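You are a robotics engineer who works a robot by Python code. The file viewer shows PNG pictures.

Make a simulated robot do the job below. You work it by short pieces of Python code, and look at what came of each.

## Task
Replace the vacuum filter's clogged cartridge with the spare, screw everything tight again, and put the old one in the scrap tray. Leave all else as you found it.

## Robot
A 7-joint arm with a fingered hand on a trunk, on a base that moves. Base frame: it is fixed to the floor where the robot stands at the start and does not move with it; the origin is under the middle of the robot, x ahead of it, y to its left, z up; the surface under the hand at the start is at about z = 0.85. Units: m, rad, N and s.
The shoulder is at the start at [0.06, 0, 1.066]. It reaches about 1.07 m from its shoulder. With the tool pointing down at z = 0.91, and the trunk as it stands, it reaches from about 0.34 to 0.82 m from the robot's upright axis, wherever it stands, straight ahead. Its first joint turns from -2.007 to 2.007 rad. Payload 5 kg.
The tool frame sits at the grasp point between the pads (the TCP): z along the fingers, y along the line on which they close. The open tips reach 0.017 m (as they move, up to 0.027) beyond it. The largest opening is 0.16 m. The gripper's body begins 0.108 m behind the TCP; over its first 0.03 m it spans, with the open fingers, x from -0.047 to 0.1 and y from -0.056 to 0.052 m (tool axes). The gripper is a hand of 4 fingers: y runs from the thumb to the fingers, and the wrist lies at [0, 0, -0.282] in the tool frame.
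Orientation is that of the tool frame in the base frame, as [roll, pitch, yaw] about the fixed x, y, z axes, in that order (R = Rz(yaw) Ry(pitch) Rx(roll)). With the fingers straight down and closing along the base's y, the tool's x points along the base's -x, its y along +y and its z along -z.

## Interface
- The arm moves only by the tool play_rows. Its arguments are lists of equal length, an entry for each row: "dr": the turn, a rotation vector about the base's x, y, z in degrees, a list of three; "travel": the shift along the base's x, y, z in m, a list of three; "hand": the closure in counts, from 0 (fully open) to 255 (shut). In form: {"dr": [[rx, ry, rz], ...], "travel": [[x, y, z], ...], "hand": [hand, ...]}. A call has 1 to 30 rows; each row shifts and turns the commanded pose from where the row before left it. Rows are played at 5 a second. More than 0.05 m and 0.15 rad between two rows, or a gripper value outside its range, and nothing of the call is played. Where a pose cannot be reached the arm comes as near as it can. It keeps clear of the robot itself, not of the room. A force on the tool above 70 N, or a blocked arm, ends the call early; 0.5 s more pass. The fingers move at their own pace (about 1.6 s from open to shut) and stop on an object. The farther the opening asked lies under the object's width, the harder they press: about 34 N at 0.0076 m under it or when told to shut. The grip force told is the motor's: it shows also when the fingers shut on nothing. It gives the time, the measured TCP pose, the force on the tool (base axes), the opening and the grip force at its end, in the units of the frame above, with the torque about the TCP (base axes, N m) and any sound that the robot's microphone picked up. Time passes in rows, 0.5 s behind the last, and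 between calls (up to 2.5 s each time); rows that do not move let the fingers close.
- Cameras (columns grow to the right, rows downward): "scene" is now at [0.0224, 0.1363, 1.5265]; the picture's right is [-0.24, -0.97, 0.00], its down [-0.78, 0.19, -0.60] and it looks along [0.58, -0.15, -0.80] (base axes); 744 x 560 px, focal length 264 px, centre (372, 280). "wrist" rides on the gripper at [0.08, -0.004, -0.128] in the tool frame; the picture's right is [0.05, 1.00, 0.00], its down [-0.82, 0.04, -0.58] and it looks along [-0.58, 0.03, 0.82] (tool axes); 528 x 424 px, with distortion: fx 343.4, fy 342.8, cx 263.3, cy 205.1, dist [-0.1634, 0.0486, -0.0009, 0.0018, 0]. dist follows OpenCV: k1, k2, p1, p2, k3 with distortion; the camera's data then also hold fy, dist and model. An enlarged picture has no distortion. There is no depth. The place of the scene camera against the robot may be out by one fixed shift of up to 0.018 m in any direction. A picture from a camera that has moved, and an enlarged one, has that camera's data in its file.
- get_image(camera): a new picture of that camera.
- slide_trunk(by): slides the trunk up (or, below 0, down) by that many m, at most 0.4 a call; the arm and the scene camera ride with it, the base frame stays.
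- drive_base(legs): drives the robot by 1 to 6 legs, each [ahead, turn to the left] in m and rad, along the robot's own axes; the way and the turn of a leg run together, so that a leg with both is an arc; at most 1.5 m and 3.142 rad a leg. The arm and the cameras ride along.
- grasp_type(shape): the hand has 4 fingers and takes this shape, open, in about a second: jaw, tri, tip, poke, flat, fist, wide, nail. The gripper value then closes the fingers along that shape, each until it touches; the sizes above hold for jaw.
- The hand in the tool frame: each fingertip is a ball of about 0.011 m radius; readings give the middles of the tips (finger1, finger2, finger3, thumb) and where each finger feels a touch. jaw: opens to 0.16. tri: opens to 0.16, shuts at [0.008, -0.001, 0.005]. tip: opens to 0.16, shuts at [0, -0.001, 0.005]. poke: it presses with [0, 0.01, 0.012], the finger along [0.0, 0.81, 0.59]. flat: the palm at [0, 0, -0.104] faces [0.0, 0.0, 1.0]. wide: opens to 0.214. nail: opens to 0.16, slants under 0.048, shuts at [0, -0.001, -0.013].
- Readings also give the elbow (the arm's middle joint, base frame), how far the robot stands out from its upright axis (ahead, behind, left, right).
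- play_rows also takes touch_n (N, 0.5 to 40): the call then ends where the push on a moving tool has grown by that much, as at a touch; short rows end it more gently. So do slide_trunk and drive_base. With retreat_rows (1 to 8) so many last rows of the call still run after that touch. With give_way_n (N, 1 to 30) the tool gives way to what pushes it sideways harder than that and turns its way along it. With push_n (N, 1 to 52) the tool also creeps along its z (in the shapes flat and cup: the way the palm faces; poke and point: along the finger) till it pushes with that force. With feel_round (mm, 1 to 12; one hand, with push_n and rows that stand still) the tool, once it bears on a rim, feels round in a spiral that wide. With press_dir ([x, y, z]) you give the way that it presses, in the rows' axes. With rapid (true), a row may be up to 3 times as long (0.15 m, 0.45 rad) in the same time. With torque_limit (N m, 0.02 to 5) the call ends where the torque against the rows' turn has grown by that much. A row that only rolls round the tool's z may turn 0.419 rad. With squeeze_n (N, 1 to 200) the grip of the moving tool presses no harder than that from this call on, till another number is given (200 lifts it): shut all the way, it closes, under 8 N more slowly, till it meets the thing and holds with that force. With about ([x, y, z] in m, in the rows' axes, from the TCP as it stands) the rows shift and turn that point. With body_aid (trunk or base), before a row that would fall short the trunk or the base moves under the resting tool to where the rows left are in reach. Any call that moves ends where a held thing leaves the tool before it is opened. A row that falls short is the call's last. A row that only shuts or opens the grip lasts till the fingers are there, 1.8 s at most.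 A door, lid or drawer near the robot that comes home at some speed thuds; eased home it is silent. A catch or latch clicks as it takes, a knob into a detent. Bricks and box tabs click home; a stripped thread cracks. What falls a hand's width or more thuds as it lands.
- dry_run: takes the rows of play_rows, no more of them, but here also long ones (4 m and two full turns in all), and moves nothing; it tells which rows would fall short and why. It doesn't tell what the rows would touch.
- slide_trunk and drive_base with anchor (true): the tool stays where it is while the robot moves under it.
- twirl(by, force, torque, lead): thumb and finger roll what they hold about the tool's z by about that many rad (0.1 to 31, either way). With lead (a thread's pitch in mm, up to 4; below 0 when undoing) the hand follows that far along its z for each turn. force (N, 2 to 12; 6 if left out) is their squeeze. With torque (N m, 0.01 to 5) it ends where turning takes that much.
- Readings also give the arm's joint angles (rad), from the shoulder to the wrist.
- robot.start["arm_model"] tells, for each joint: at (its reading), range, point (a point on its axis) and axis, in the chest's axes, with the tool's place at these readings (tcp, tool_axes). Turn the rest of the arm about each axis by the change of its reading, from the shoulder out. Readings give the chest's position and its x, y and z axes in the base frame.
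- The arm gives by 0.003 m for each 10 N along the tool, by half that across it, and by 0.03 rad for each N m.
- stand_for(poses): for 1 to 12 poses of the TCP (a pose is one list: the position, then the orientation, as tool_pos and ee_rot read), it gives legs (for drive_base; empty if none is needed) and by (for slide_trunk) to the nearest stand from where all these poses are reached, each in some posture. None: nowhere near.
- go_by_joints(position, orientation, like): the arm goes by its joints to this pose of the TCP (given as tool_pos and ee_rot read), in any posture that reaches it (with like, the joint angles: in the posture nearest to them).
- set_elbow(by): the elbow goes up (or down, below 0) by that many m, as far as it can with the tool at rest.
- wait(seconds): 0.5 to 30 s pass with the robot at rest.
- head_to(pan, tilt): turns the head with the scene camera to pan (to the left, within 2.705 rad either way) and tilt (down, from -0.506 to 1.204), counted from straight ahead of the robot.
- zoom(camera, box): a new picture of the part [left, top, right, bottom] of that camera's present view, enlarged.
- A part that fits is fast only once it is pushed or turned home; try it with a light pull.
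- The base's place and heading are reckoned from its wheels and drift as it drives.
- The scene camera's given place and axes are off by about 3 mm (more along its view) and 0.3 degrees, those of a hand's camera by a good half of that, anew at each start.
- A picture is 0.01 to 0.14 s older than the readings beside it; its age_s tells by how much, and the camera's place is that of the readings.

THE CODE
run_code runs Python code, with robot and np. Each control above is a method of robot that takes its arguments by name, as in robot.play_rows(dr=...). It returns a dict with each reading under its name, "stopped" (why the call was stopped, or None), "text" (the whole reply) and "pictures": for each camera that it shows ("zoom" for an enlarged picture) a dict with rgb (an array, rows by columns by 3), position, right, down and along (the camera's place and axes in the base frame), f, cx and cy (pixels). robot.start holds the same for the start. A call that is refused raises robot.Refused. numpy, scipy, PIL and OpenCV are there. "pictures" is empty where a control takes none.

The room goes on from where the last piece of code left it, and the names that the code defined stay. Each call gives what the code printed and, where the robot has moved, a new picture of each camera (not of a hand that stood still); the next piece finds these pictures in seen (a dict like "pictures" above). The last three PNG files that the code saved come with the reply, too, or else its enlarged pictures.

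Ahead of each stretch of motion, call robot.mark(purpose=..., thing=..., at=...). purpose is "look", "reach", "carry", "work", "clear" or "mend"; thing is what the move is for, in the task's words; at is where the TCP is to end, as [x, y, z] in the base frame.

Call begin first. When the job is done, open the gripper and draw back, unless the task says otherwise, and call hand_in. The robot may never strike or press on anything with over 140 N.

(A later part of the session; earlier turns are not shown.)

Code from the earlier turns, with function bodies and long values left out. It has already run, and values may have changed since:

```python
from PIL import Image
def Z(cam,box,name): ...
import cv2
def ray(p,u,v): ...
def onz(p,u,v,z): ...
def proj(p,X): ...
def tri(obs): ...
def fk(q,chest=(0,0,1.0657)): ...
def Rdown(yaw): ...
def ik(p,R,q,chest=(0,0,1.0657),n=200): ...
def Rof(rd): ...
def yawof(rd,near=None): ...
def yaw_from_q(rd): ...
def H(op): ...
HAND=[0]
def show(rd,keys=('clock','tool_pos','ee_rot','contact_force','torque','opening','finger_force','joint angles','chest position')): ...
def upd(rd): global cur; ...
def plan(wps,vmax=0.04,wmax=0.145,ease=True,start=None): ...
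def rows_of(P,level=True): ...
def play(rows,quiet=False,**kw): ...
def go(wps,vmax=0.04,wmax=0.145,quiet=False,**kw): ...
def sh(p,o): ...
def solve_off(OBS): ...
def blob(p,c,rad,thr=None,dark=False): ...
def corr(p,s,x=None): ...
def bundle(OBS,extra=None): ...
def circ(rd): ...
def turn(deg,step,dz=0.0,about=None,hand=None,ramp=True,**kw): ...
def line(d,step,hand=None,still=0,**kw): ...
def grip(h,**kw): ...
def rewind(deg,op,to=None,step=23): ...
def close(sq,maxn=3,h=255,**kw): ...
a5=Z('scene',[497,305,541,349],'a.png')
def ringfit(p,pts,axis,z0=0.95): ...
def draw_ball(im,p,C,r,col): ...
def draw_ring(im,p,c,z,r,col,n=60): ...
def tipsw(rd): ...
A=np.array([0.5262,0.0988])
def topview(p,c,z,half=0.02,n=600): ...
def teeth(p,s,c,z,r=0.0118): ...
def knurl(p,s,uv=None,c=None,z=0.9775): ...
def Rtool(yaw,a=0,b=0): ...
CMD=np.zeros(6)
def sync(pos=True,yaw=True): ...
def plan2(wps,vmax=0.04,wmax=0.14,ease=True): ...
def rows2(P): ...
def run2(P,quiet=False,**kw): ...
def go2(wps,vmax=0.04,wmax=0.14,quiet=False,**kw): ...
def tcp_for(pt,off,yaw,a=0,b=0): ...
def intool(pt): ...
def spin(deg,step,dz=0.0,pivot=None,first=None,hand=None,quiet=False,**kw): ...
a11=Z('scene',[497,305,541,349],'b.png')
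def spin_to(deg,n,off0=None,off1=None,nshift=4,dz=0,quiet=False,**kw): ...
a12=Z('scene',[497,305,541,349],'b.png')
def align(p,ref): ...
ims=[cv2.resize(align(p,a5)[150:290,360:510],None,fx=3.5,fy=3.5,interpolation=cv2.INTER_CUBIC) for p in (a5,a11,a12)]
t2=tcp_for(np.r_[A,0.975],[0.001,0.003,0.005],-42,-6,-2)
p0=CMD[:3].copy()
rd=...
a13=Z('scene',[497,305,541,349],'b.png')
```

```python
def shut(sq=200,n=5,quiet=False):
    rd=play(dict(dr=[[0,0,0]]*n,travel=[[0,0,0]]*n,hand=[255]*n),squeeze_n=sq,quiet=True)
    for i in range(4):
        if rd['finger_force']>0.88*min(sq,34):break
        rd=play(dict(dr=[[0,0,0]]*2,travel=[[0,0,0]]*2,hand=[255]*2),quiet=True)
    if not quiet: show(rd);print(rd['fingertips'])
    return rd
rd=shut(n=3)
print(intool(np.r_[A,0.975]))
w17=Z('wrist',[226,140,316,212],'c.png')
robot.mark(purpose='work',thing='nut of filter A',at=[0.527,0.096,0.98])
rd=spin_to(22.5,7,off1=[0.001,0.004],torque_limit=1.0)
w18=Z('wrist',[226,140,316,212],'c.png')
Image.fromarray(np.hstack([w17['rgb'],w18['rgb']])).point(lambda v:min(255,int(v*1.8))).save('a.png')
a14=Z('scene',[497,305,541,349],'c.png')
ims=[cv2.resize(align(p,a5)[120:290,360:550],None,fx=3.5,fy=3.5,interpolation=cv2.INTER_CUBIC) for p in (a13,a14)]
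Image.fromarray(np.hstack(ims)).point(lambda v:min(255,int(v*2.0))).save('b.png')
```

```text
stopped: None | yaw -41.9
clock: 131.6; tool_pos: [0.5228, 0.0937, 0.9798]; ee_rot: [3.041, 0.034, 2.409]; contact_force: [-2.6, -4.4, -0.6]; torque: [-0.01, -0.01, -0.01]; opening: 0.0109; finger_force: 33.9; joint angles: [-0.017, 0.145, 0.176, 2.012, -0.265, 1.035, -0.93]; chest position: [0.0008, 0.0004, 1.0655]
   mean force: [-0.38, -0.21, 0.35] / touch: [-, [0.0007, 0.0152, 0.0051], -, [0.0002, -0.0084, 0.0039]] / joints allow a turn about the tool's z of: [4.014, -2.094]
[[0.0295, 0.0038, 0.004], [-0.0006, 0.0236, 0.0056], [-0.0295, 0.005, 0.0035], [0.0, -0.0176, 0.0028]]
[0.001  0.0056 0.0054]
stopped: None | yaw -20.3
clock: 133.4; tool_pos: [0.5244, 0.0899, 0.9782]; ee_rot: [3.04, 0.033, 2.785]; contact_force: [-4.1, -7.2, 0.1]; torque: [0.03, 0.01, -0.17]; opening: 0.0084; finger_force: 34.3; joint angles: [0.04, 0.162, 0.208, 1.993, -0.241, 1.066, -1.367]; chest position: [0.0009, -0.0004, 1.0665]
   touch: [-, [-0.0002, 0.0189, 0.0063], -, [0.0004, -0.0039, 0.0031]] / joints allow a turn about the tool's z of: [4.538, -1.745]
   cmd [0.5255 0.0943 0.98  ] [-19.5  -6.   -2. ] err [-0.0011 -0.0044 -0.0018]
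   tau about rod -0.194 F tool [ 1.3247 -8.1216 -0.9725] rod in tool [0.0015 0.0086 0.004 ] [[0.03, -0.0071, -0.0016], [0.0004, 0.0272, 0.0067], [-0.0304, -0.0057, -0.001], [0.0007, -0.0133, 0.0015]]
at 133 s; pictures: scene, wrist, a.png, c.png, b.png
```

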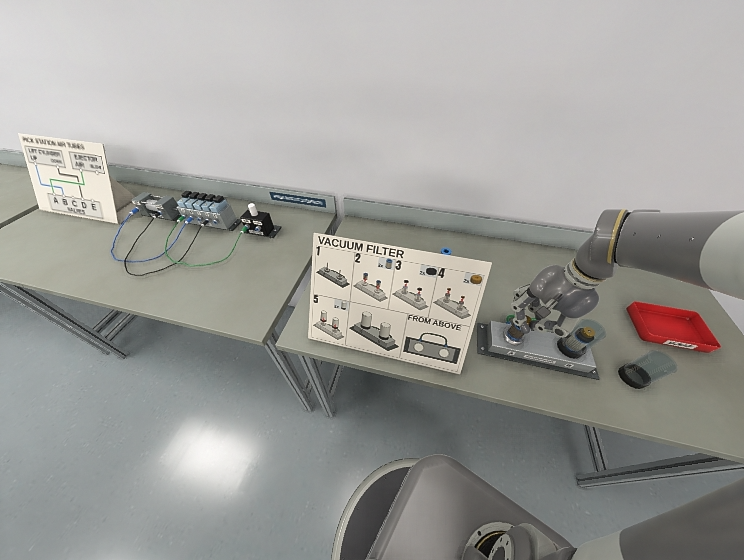

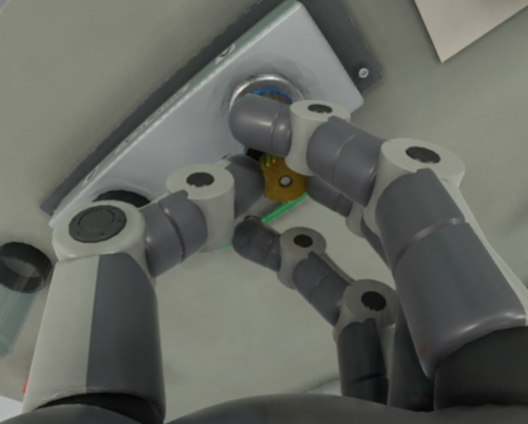

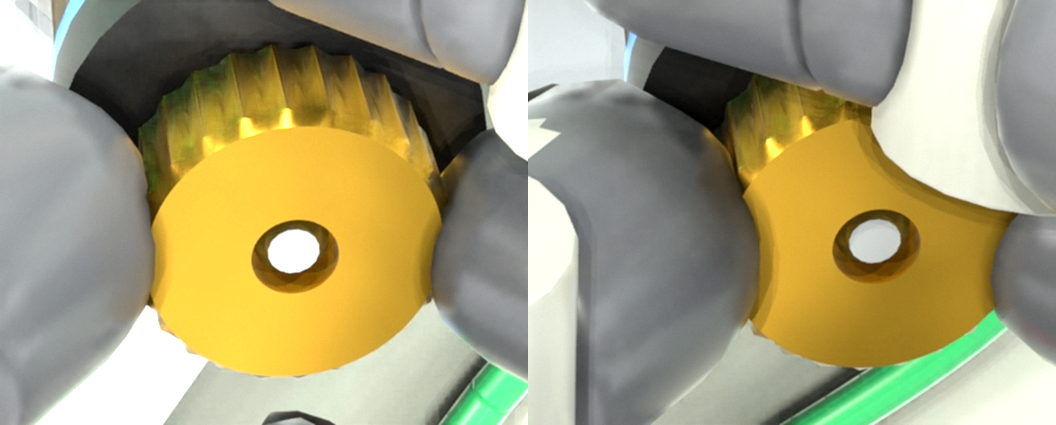

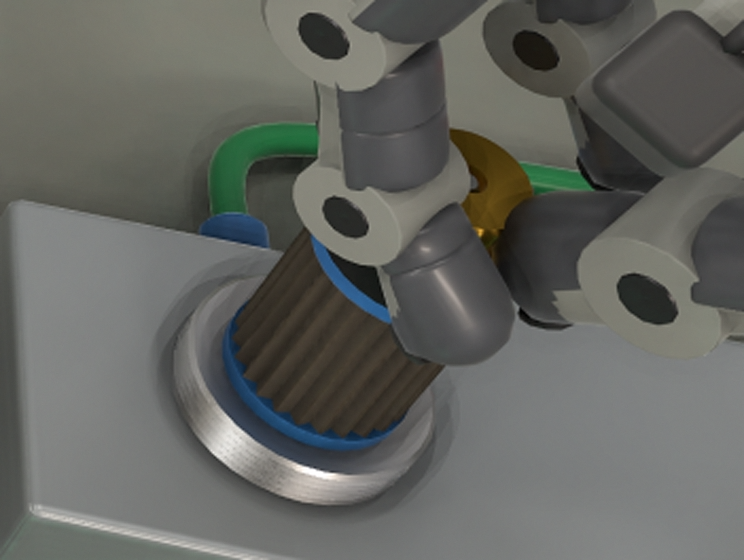

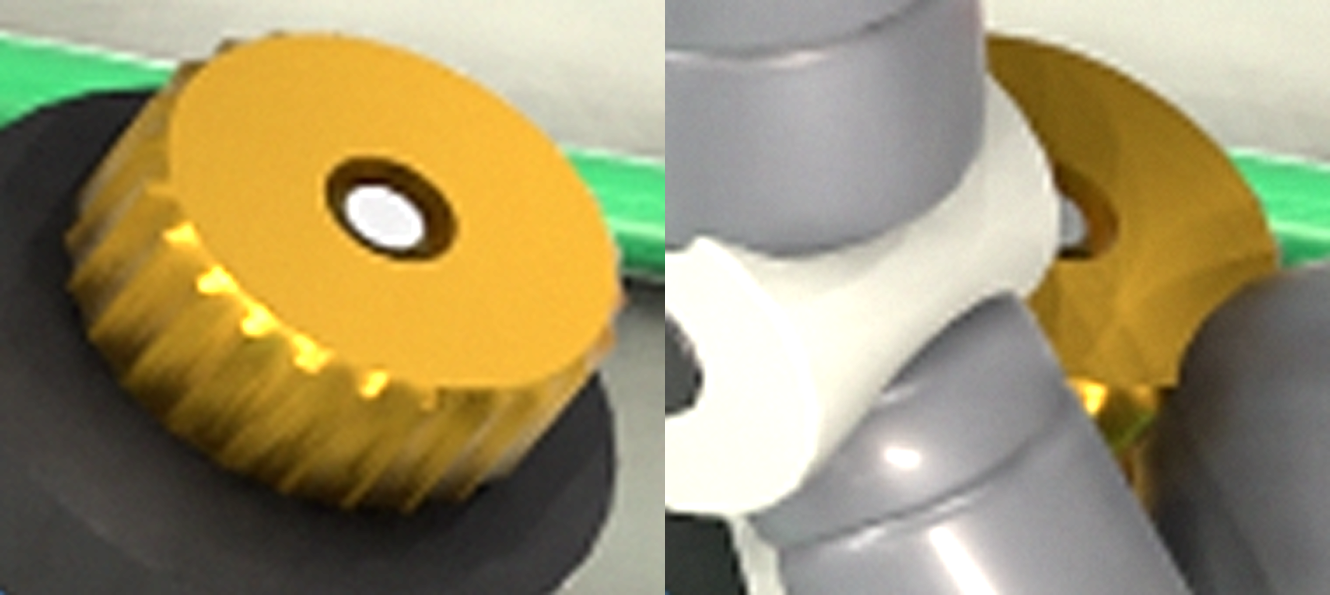

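```python
robot.mark(purpose='mend',thing='nut of filter A',at=[0.535,0.093,0.979])
rd=play(dict(dr=[[0,0,0]]*4,travel=[[0,0,0]]*4,hand=[255]*4),squeeze_n=20)
print(rd['fingertips'],intool(np.r_[A,0.975]),Rof(rd).T@np.array(rd['contact_force']))
```

```text
stopped: None | yaw -20.2
clock: 134.6; tool_pos: [0.5241, 0.0915, 0.9789]; ee_rot: [3.042, 0.035, 2.788]; contact_force: [-3.1, -5.4, 2.4]; torque: [-0.04, -0.01, -0.11]; opening: 0.0067; finger_force: 20.9; joint angles: [0.038, 0.164, 0.208, 1.99, -0.244, 1.07, -1.367]; chest position: [0.001, -0.0003, 1.0665]
   mean force: [-3.62, -5.9, 2.02] / touch: [-, [-0.0003, 0.0189, 0.0059], -, [-0.0001, -0.0062, 0.0039]] / joints allow a turn about the tool's z of: [4.538, -1.745]
[[0.0302, -0.0031, 0.0015], [-0.0005, 0.0258, 0.0065], [-0.03, -0.0019, 0.0018], [0.0, -0.0143, 0.0033]] [0.0007 0.0072 0.0046] [ 0.9537 -5.8668 -3.0332]
at 135 s; pictures: scene, wrist
```

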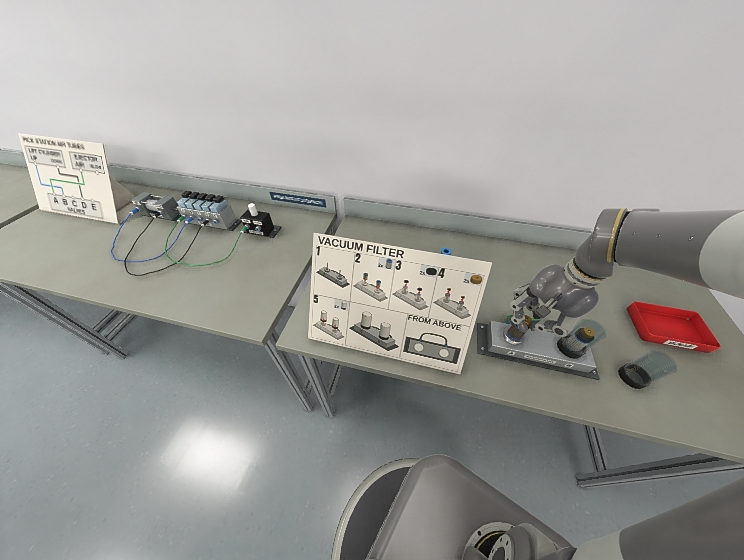

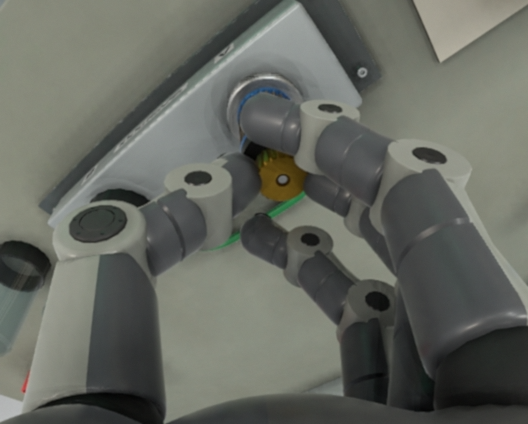

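```python
rd=grip(H(0.046),quiet=True,squeeze_n=200)
t2=tcp_for(np.r_[A,0.975],[0.001,-0.0055,0.004],-35,-4,-10);t2[2]=0.9795
rd=go2([(*t2,-35,-4,-10,H(0.046))],vmax=0.008,wmax=0.1)
print(intool(np.r_[A,0.975]))
rd=shut(n=6)
print(intool(np.r_[A,0.975]),Rof(rd).T@np.array(rd['contact_force']),np.array(tipsw(rd)))
a15=Z('scene',[497,305,541,349],'b.png')
w19=Z('wrist',[170,100,370,260],'a.png')
```

```text
stopped: None | yaw -35.6
clock: 138.0; tool_pos: [0.5309, 0.1024, 0.9797]; ee_rot: [3.074, 0.174, 2.514]; contact_force: [0.0, 0.3, 0.8]; torque: [0.0, 0.01, 0.0]; opening: 0.045; finger_force: 0.0; joint angles: [-0.084, 0.129, 0.197, 2.042, -0.414, 0.955, -0.826]; chest position: [-0.0001, 0.0006, 1.066]
   joints allow a turn about the tool's z of: [3.84, -2.269]
   cmd [0.5294 0.1029 0.9795] [-35.  -4. -10.] err [ 0.0015 -0.0005  0.0002]
[ 0.0025 -0.006   0.0039]
stopped: None | yaw -35.5
clock: 141.1; tool_pos: [0.5285, 0.0994, 0.9777]; ee_rot: [3.072, 0.172, 2.516]; contact_force: [-3.5, -8.6, 0.0]; torque: [0.09, -0.1, 0.03]; opening: 0.0131; finger_force: 34.7; joint angles: [-0.08, 0.126, 0.194, 2.047, -0.41, 0.949, -0.831]; chest position: [0.0001, -0.0007, 1.0651]
   mean force: [-0.94, -2.12, 0.33] / touch: [-, [0.0017, 0.0085, 0.0059], -, [0.0017, -0.017, 0.0031]] / joints allow a turn about the tool's z of: [3.84, -2.269]
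[[0.0306, -0.0069, -0.0015], [-0.0005, 0.016, 0.0072], [-0.0292, -0.0069, -0.0003], [0.0004, -0.0251, 0.0038]]
[ 0.002  -0.002   0.0023] [-2.1664 -9.0252 -0.2519] [[0.4998 0.1115 0.9735]
 [0.5394 0.1118 0.9718]
 [0.5478 0.0769 0.9825]
 [0.5144 0.079  0.9722]]
at 141 s; pictures: scene, wrist, b.png, a.png
```

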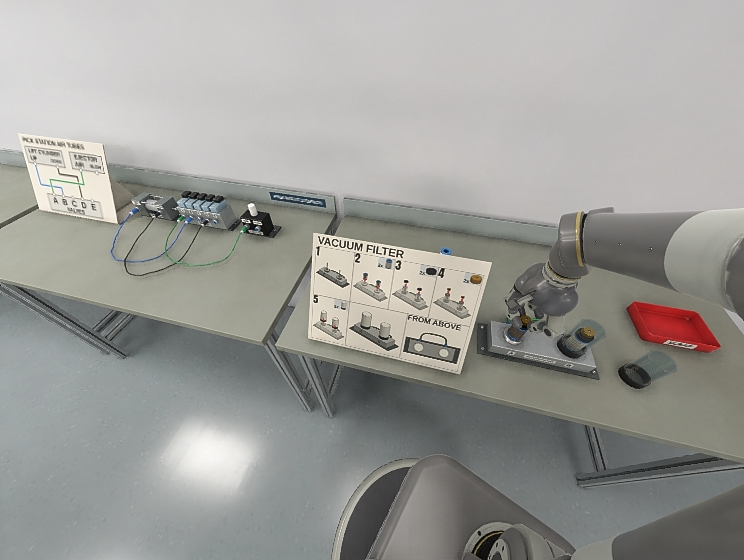

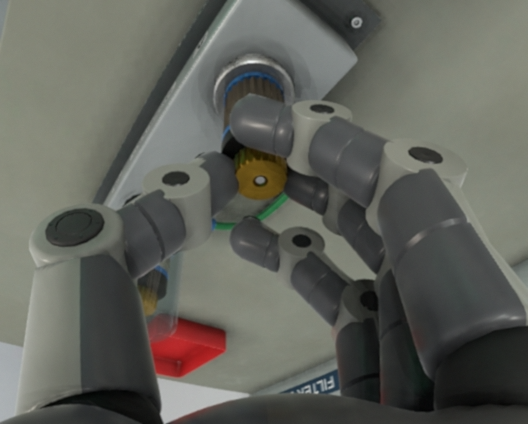

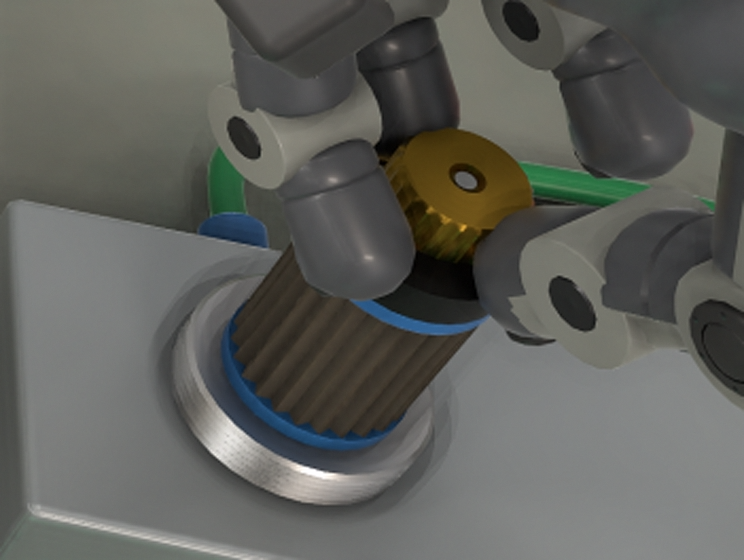

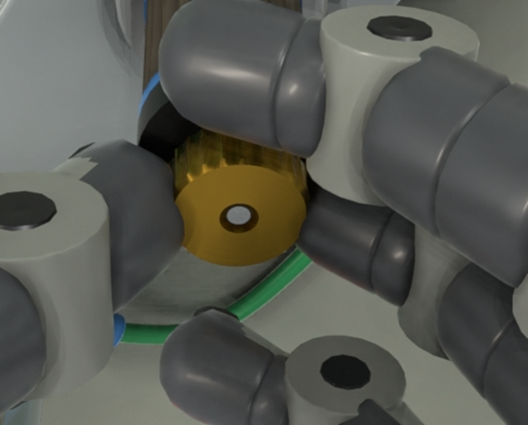

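```python
def hook_turn(deg,n,off1,nshift=3,lift=0.0,pre=4,zc=0.975,quiet=False,**kw):
    R0=Rtool(*CMD[3:]);o0=R0.T@(np.r_[A,zc]-CMD[:3]);o1=o0.copy();o1[:2]=off1
    ang=np.r_[np.linspace(0,pre*np.sign(deg),nshift+1),np.linspace(pre*np.sign(deg),deg,n+1)[1:]];P=[]
    for k,a in enumerate(ang):
        y=CMD[3]+np.radians(a);f=min(1,k/nshift);o=o0+(o1-o0)*f
        p=np.r_[A,zc]-Rtool(y,CMD[4],CMD[5])@o;p[2]=CMD[2]+lift*f
        P.append([*p,y,CMD[4],CMD[5],HAND[0]])
    rd=run2(np.array(P),quiet=quiet,**kw)
    F=np.array(rd['contact_force']);rr_=np.r_[A,0]-np.r_[rd['tool_pos'][:2],0]
    print('   tau about rod',round(rd['torque'][2]-np.cross(rr_,F)[2],3),'F tool',Rof(rd).T@F,'rod in tool',intool(np.r_[A,zc]),rd['fingertips'])
    return rd
robot.mark(purpose='work',thing='nut of filter A',at=[0.54,0.099,0.98])
rd=hook_turn(22.5,5,[0.017,-0.004],nshift=4,lift=0.0008,torque_limit=1.2)
a16=Z('scene',[497,305,541,349],'b.png')
w20=Z('wrist',[170,100,370,260],'a.png')
```

```text
stopped: None | yaw -13.8
clock: 143.3; tool_pos: [0.5358, 0.099, 0.9787]; ee_rot: [3.067, 0.16, 2.894]; contact_force: [-17.8, -0.6, 0.8]; torque: [0.2, 0.13, -0.31]; opening: 0.0092; finger_force: 34.1; joint angles: [0.005, 0.134, 0.225, 2.035, -0.295, 0.932, -1.328]; chest position: [-0.0012, -0.0003, 1.0659]
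   touch: [[0.0237, -0.0014, 0.0051], [0.0054, 0.0077, 0.0096], -, [0.0043, -0.0129, 0.0022]] / joints allow a turn about the tool's z of: [4.363, -1.745]
   cmd [0.5426 0.0988 0.9803] [-12.5  -4.  -10. ] err [-0.0068  0.0002 -0.0016]
   tau about rod -0.312 F tool [16.7642 -4.6682 -3.8744] rod in tool [ 0.0097 -0.0027  0.002 ] [[0.03, -0.0046, -0.0004], [-0.0002, 0.0121, 0.0079], [-0.0303, -0.0089, -0.0005], [-0.0007, -0.0221, 0.0023]]
at 143 s; pictures: scene, wrist, b.png, a.png
```

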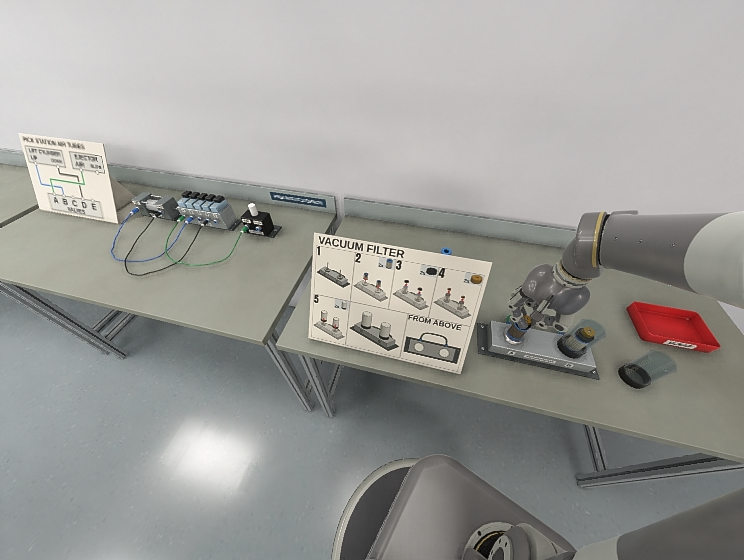

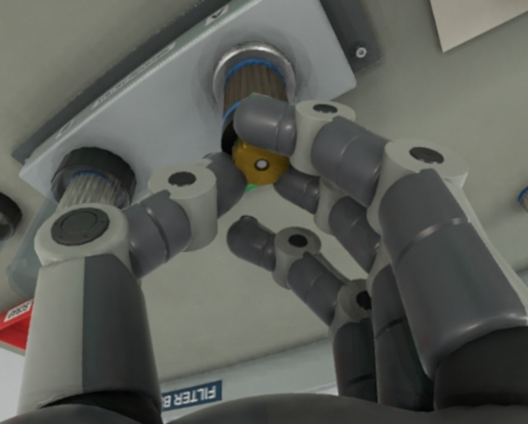

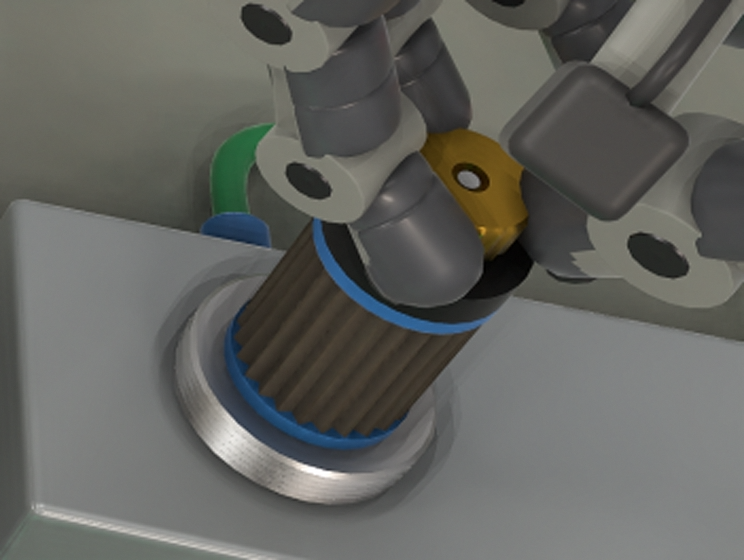

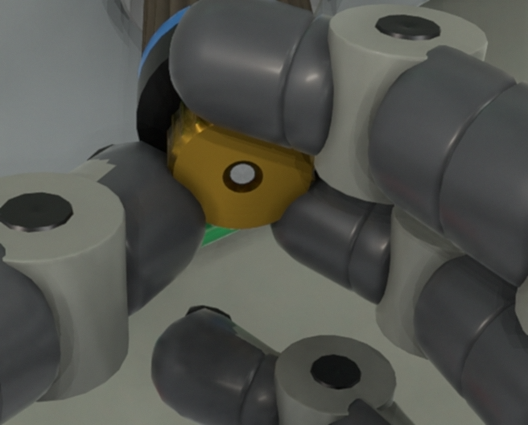

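```python
wa=Z('wrist',[218,128,308,200],'c.png')
rd=hook_turn(22.5,5,[0.020,-0.0035],nshift=2,lift=0.0005,pre=5,torque_limit=1.0)
wb_=Z('wrist',[218,128,308,200],'c.png')
Image.fromarray(np.hstack([wa['rgb'],wb_['rgb']])).point(lambda v:min(255,int(v*1.8))).save('a.png')
a17=Z('scene',[497,305,541,349],'c.png')
ims=[cv2.resize(align(p,a5)[120:290,370:550],None,fx=2.8,fy=2.8,interpolation=cv2.INTER_CUBIC) for p in (a15,a16,a17)]
Image.fromarray(np.hstack(ims)).point(lambda v:min(255,int(v*2.0))).save('b.png')
```

```text
stopped: None | yaw 8.6
clock: 145.0; tool_pos: [0.5358, 0.102, 0.9807]; ee_rot: [3.06, 0.156, -2.998]; contact_force: [-20.9, -4.6, 1.8]; torque: [0.07, 0.55, -0.23]; opening: 0.0091; finger_force: 33.9; joint angles: [0.08, 0.15, 0.269, 2.014, -0.213, 0.965, -1.82]; chest position: [-0.0015, -0.0008, 1.0659]
   touch: [[0.0262, -0.0017, 0.0095], [0.0056, 0.0092, 0.0158], -, [0.0059, -0.0136, 0.002]] / joints allow a turn about the tool's z of: [4.887, -1.222]
   cmd [0.5447 0.1052 0.9808] [ 10.  -4. -10.] err [-0.0089 -0.0032 -0.0001]
   tau about rod -0.207 F tool [20.8043 -1.1415 -5.2045] rod in tool [ 0.0107 -0.0021  0.0039] [[0.0299, 0.0002, 0.0017], [-0.0001, 0.0127, 0.0072], [-0.0303, -0.0089, -0.0005], [-0.0001, -0.0211, 0.0025]]
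at 145 s; pictures: scene, wrist, a.png, c.png, b.png
```

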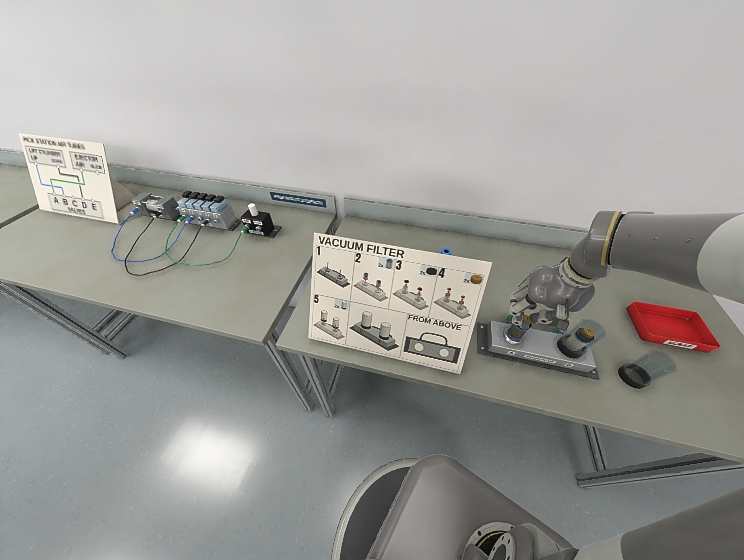

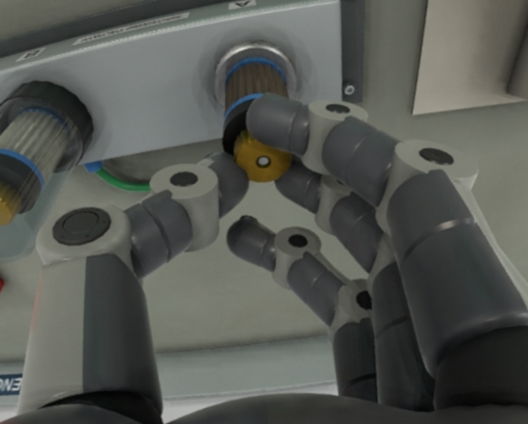

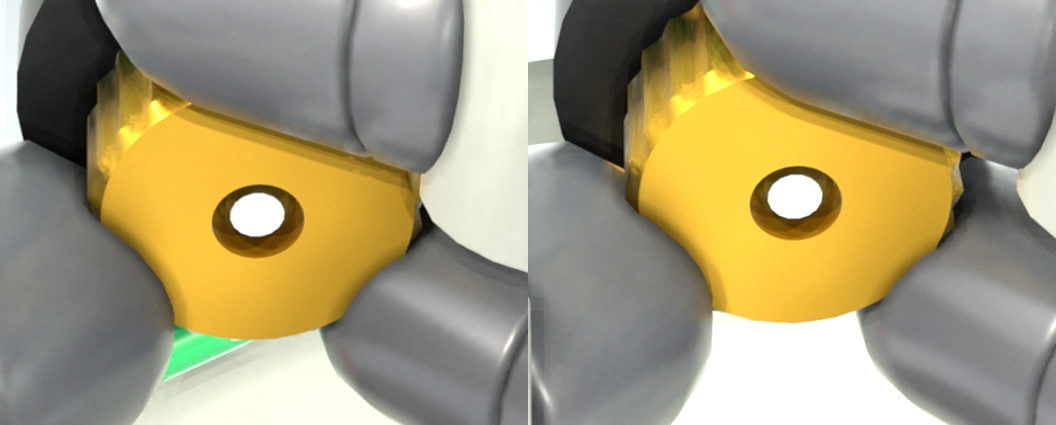

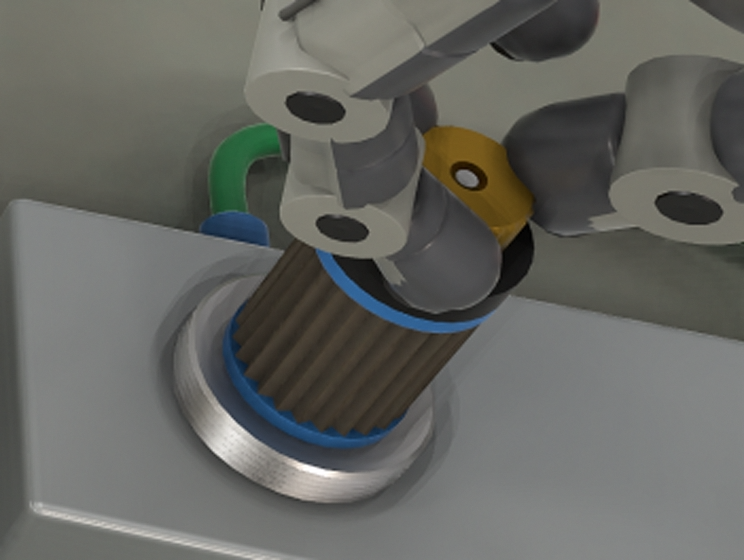

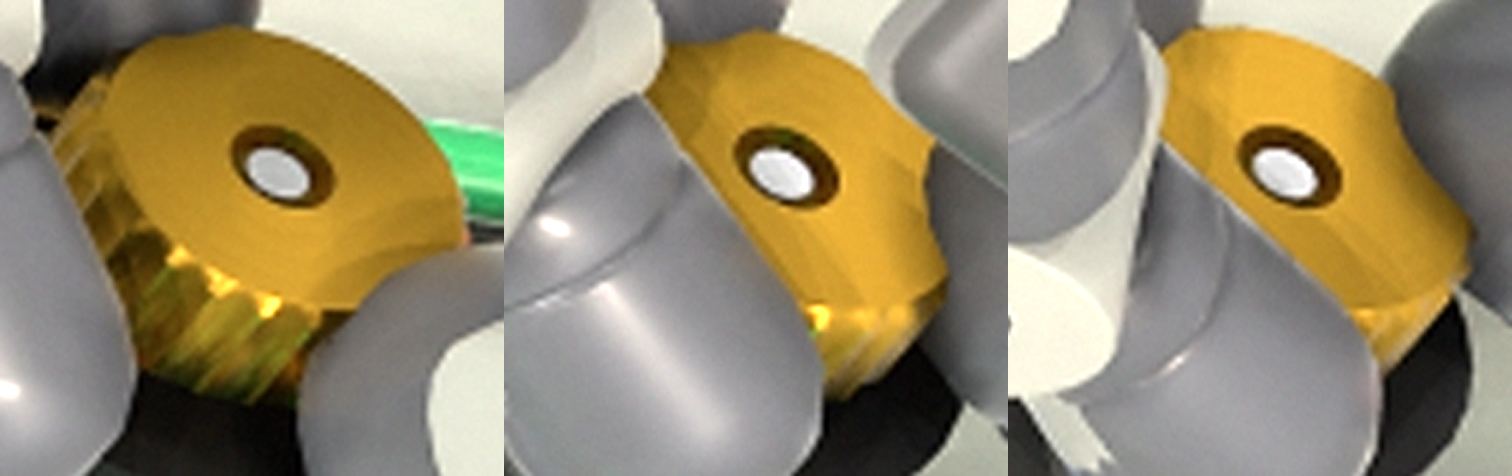

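```python
robot.mark(purpose='mend',thing='nut of filter A',at=[0.526,0.098,0.98])
# take the side load off first, open, then wind back
t1=tcp_for(np.r_[A,0.975],[0.006,-0.002,0.004],7,-4,-10);t1[2]=0.982
t2=tcp_for(np.r_[A,0.975],[0.001,-0.0015,0.005],-38,-8,-10);t2[2]=0.9805
P=plan2([(*t1,8,-4,-10,255)],vmax=0.008,ease=False)
rd=run2(P,quiet=True)
rd=grip(H(0.046),quiet=True)
rd=go2([(*t2,-38,-8,-10,H(0.046))],vmax=0.008,wmax=0.13)
print(intool(np.r_[A,0.975]))
a18=Z('scene',[497,305,541,349],'b.png')
ims=[cv2.resize(align(p,a5)[120:290,360:550],None,fx=3.5,fy=3.5,interpolation=cv2.INTER_CUBIC) for p in (a13,a18)]
Image.fromarray(np.hstack(ims)).point(lambda v:min(255,int(v*2.0))).save('a.png')
```

```text
stopped: None | yaw -38.9
clock: 149.9; tool_pos: [0.5259, 0.1005, 0.979]; ee_rot: [3.003, 0.176, 2.451]; contact_force: [1.2, 0.4, 0.1]; torque: [-0.01, 0.0, 0.02]; opening: 0.0461; finger_force: 0.0; joint angles: [-0.035, 0.084, 0.215, 2.101, -0.339, 0.866, -0.798]; chest position: [0.0006, -0.0005, 1.0661]
   joints allow a turn about the tool's z of: [3.84, -2.269]
   cmd [0.5268 0.0993 0.9805] [-38.  -8. -10.] err [-0.0009  0.0012 -0.0015]
[-0.0006 -0.0017  0.004 ]
at 150 s; pictures: scene, wrist, b.png, a.png
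```

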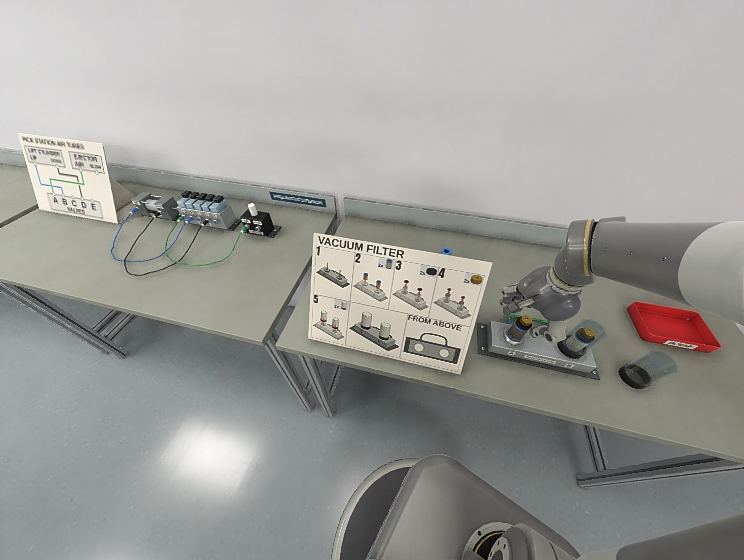

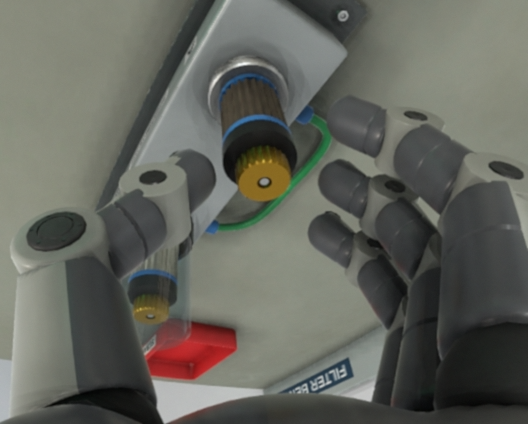

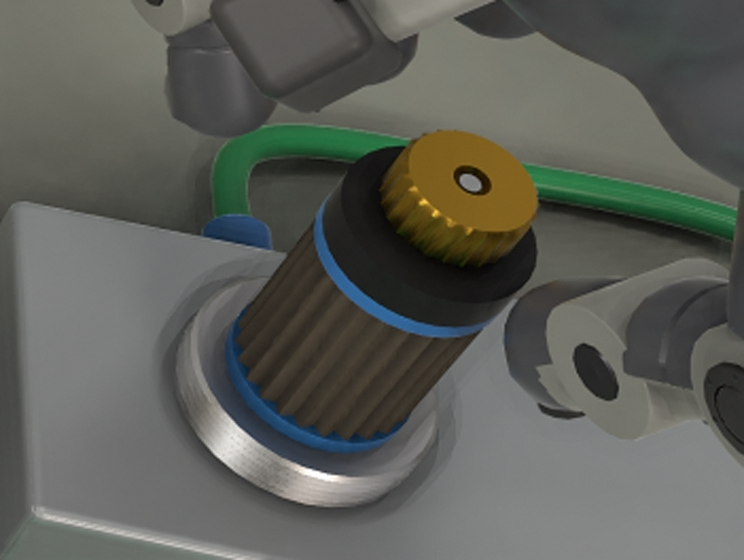

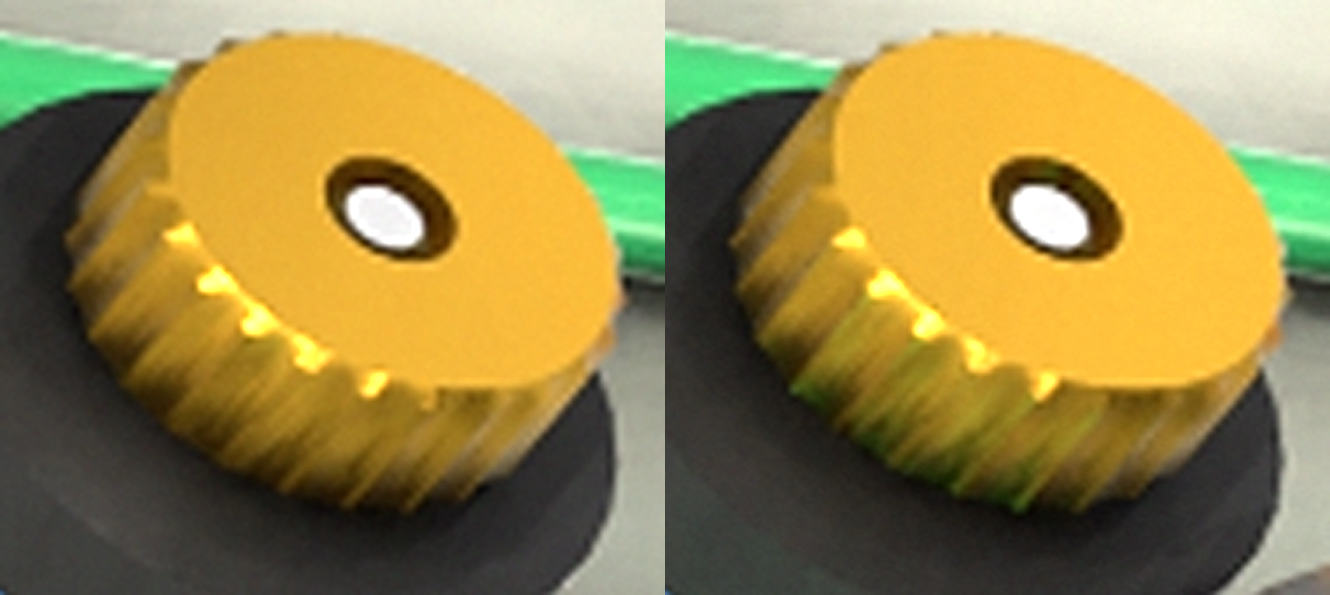

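```python
d=np.array([0.0008,-0.0008,0.0012])
rd=play(dict(dr=[[0,0,0]],travel=[d.tolist()],hand=[H(0.046)]),quiet=True);CMD[:3]+=d
print(rd['tool_pos'])
rd=shut(n=6)
print(intool(np.r_[A,0.975]),Rof(rd).T@np.array(rd['contact_force']),np.array(tipsw(rd)))
def touchw(rd):
    return [None if isinstance(t,str) or t is None else (np.array(rd['tool_pos'])+Rof(rd)@np.array(t)).round(4).tolist() for t in rd.get('touch',[])]
print(rd.get('touch'))
```

```text
[0.5277, 0.0975, 0.9817]
stopped: None | yaw -38.8
clock: 154.0; tool_pos: [0.5259, 0.0936, 0.9787]; ee_rot: [3.005, 0.175, 2.453]; contact_force: [-3.8, -8.0, -0.4]; torque: [0.03, -0.01, 0.05]; opening: 0.0098; finger_force: 33.8; joint angles: [-0.03, 0.084, 0.211, 2.103, -0.337, 0.866, -0.812]; chest position: [-0.0003, -0.0008, 1.0659]
   mean force: [-3.19, -7.26, 0.14] / touch: [-, [0.0024, 0.0148, 0.0051], -, [0.0028, -0.009, 0.0023]] / joints allow a turn about the tool's z of: [3.84, -2.269]
[[0.0306, -0.0104, -0.0003], [0.0005, 0.0217, 0.0065], [-0.0303, -0.0057, 0.0002], [0.0008, -0.0179, 0.0024]]
[0.0037 0.0037 0.0037] [-2.047  -8.6164 -0.409 ] [[0.4962 0.1046 0.9723]
 [0.5402 0.1108 0.9752]
 [0.5455 0.0702 0.983 ]
 [0.5149 0.0801 0.9738]]
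[None, [0.0024, 0.0148, 0.0051], None, [0.0028, -0.009, 0.0023]]
at 154 s; pictures: scene, wrist
```

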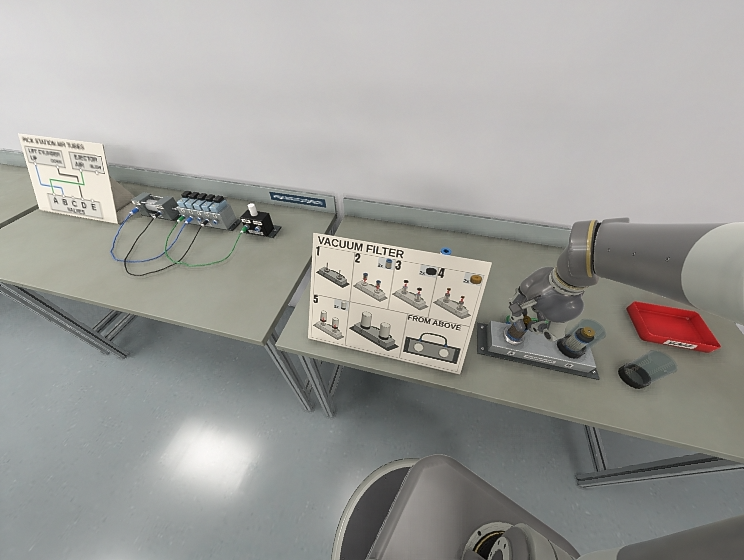

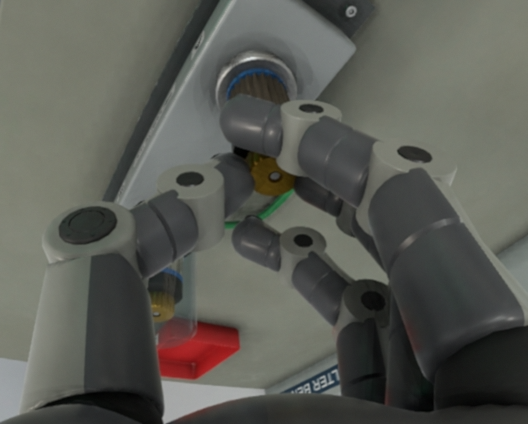

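```python
def nut_path(keys,zc=0.975):
    """keys: (rows, dyaw_deg, a, b, ox, oy, z)"""
    o0=Rtool(*CMD[3:]).T@(np.r_[A,zc]-CMD[:3]);s=np.array([0,np.degrees(CMD[4]),np.degrees(CMD[5]),o0[0],o0[1],CMD[2]]);P=[np.r_[CMD,HAND[0]]]
    for k in keys:
        e=np.array(k[1:],float)
        for i in range(1,k[0]+1):
            v=s+(e-s)*i/k[0];y=CMD[3]+np.radians(v[0]);a,b=np.radians(v[1:3])
            p=np.r_[A,zc]-Rtool(y,a,b)@np.array([v[3],v[4],o0[2]]);p[2]=v[5]
            P.append(np.r_[p,y,a,b,HAND[0]])
        s=e
    return np.array(P)
def report(rd):
    F=np.array(rd['contact_force']);rr_=np.r_[A,0]-np.r_[rd['tool_pos'][:2],0]
    print('   tau about rod',round(rd['torque'][2]-np.cross(rr_,F)[2],3),'F tool',Rof(rd).T@F,'rod in tool',intool(np.r_[A,0.975]),rd['fingertips'])
    print('   tip z',np.array(tipsw(rd))[:,2],'touch z',[None if t is None else t[2] for t in touchw(rd)])
robot.mark(purpose='work',thing='nut of filter A',at=[0.538,0.098,0.98])
P=nut_path([(2,0,-8,-7,0.003,-0.0055,0.981),(4,5,-8,-7,0.021,-0.004,0.981),(4,22.5,-8,-7,0.022,-0.0035,0.981)])
rd=run2(P,torque_limit=1.0);report(rd)
a19=Z('scene',[497,305,541,349],'b.png')
wa=Z('wrist',[218,122,308,194],'c.png')
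```

```text
stopped: None | yaw -16.3
clock: 156.4; tool_pos: [0.545, 0.0928, 0.9836]; ee_rot: [3.004, 0.119, 2.849]; contact_force: [-5.9, -6.3, 8.6]; torque: [-0.06, 0.2, 0.05]; opening: 0.001; finger_force: 34.0; joint angles: [0.073, 0.155, 0.241, 1.998, -0.208, 0.965, -1.41]; chest position: [-0.0009, -0.0011, 1.0653]
   touch: [[0.0266, -0.0111, 0.0024], -, -, -] / joints allow a turn about the tool's z of: [4.538, -1.571]
   cmd [0.5471 0.0953 0.981 ] [-15.5  -8.   -7. ] err [-0.0021 -0.0025  0.0026]
   tau about rod -0.104 F tool [ 2.784  -6.4273 -9.9699] rod in tool [ 0.0206 -0.0005  0.0062] [[0.0304, -0.0172, -0.0062], [-0.0001, 0.0134, 0.0047], [-0.0302, -0.0095, 0.0007], [0.0006, -0.0032, -0.0019]]
   tip z [0.9837 0.9808 0.9852 0.985 ] touch z [0.9766, None, None, None]
at 156 s; pictures: scene, wrist, b.png, c.png
```

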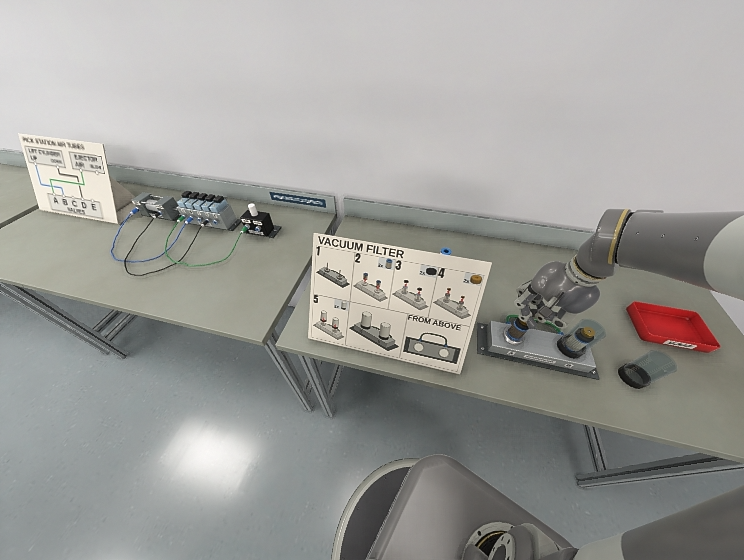

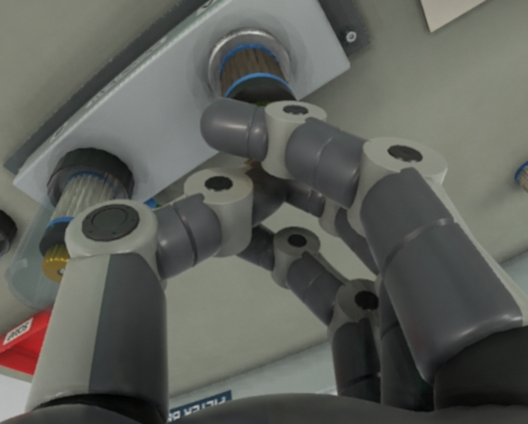

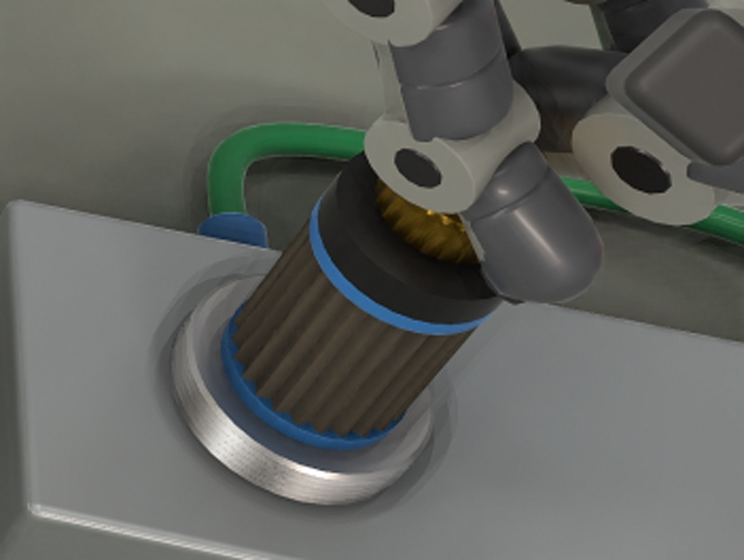

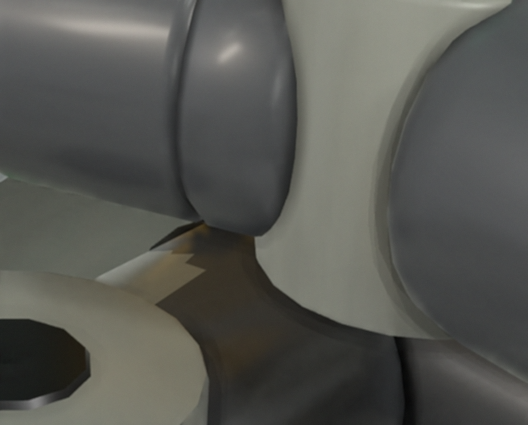

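```python
robot.mark(purpose='mend',thing='nut of filter A',at=[0.53,0.097,0.998])
p0=CMD[:3].copy()
t2=tcp_for(np.r_[A,0.975],[0.0,0.0,0.005],-38,-6,0)
rd=go2([(p0[0],p0[1],0.999,-17,-8,-7,H(0.02)),(t2[0]+0.002,t2[1],1.0,-38,-6,0,H(0.046))],vmax=0.008,wmax=0.1)
a20=Z('scene',[497,305,541,349],'b.png')
ims=[cv2.resize(align(p,a5)[120:290,360:550],None,fx=2.6,fy=2.6,interpolation=cv2.INTER_CUBIC) for p in (a5,a18,a20)]
Image.fromarray(np.hstack(ims)).point(lambda v:min(255,int(v*2.0))).save('a.png')
w21=Z('wrist',[220,115,310,187],'c.png')
```

```text
stopped: None | yaw -38.1
clock: 158.5; tool_pos: [0.5265, 0.0978, 0.9994]; ee_rot: [3.037, 0.007, 2.476]; contact_force: [1.1, -0.2, -0.2]; torque: [-0.03, -0.01, -0.01]; opening: 0.0435; finger_force: 0.2; joint angles: [0.026, 0.147, 0.211, 1.955, -0.265, 1.129, -1.051]; chest position: [-0.0008, -0.0003, 1.0658]
   joints allow a turn about the tool's z of: [4.189, -1.92]
   cmd [0.5279 0.0984 1.    ] [-38.  -6.   0.] err [-0.0014 -0.0006 -0.0006]
at 158 s; pictures: scene, wrist, b.png, a.png, c.png
```

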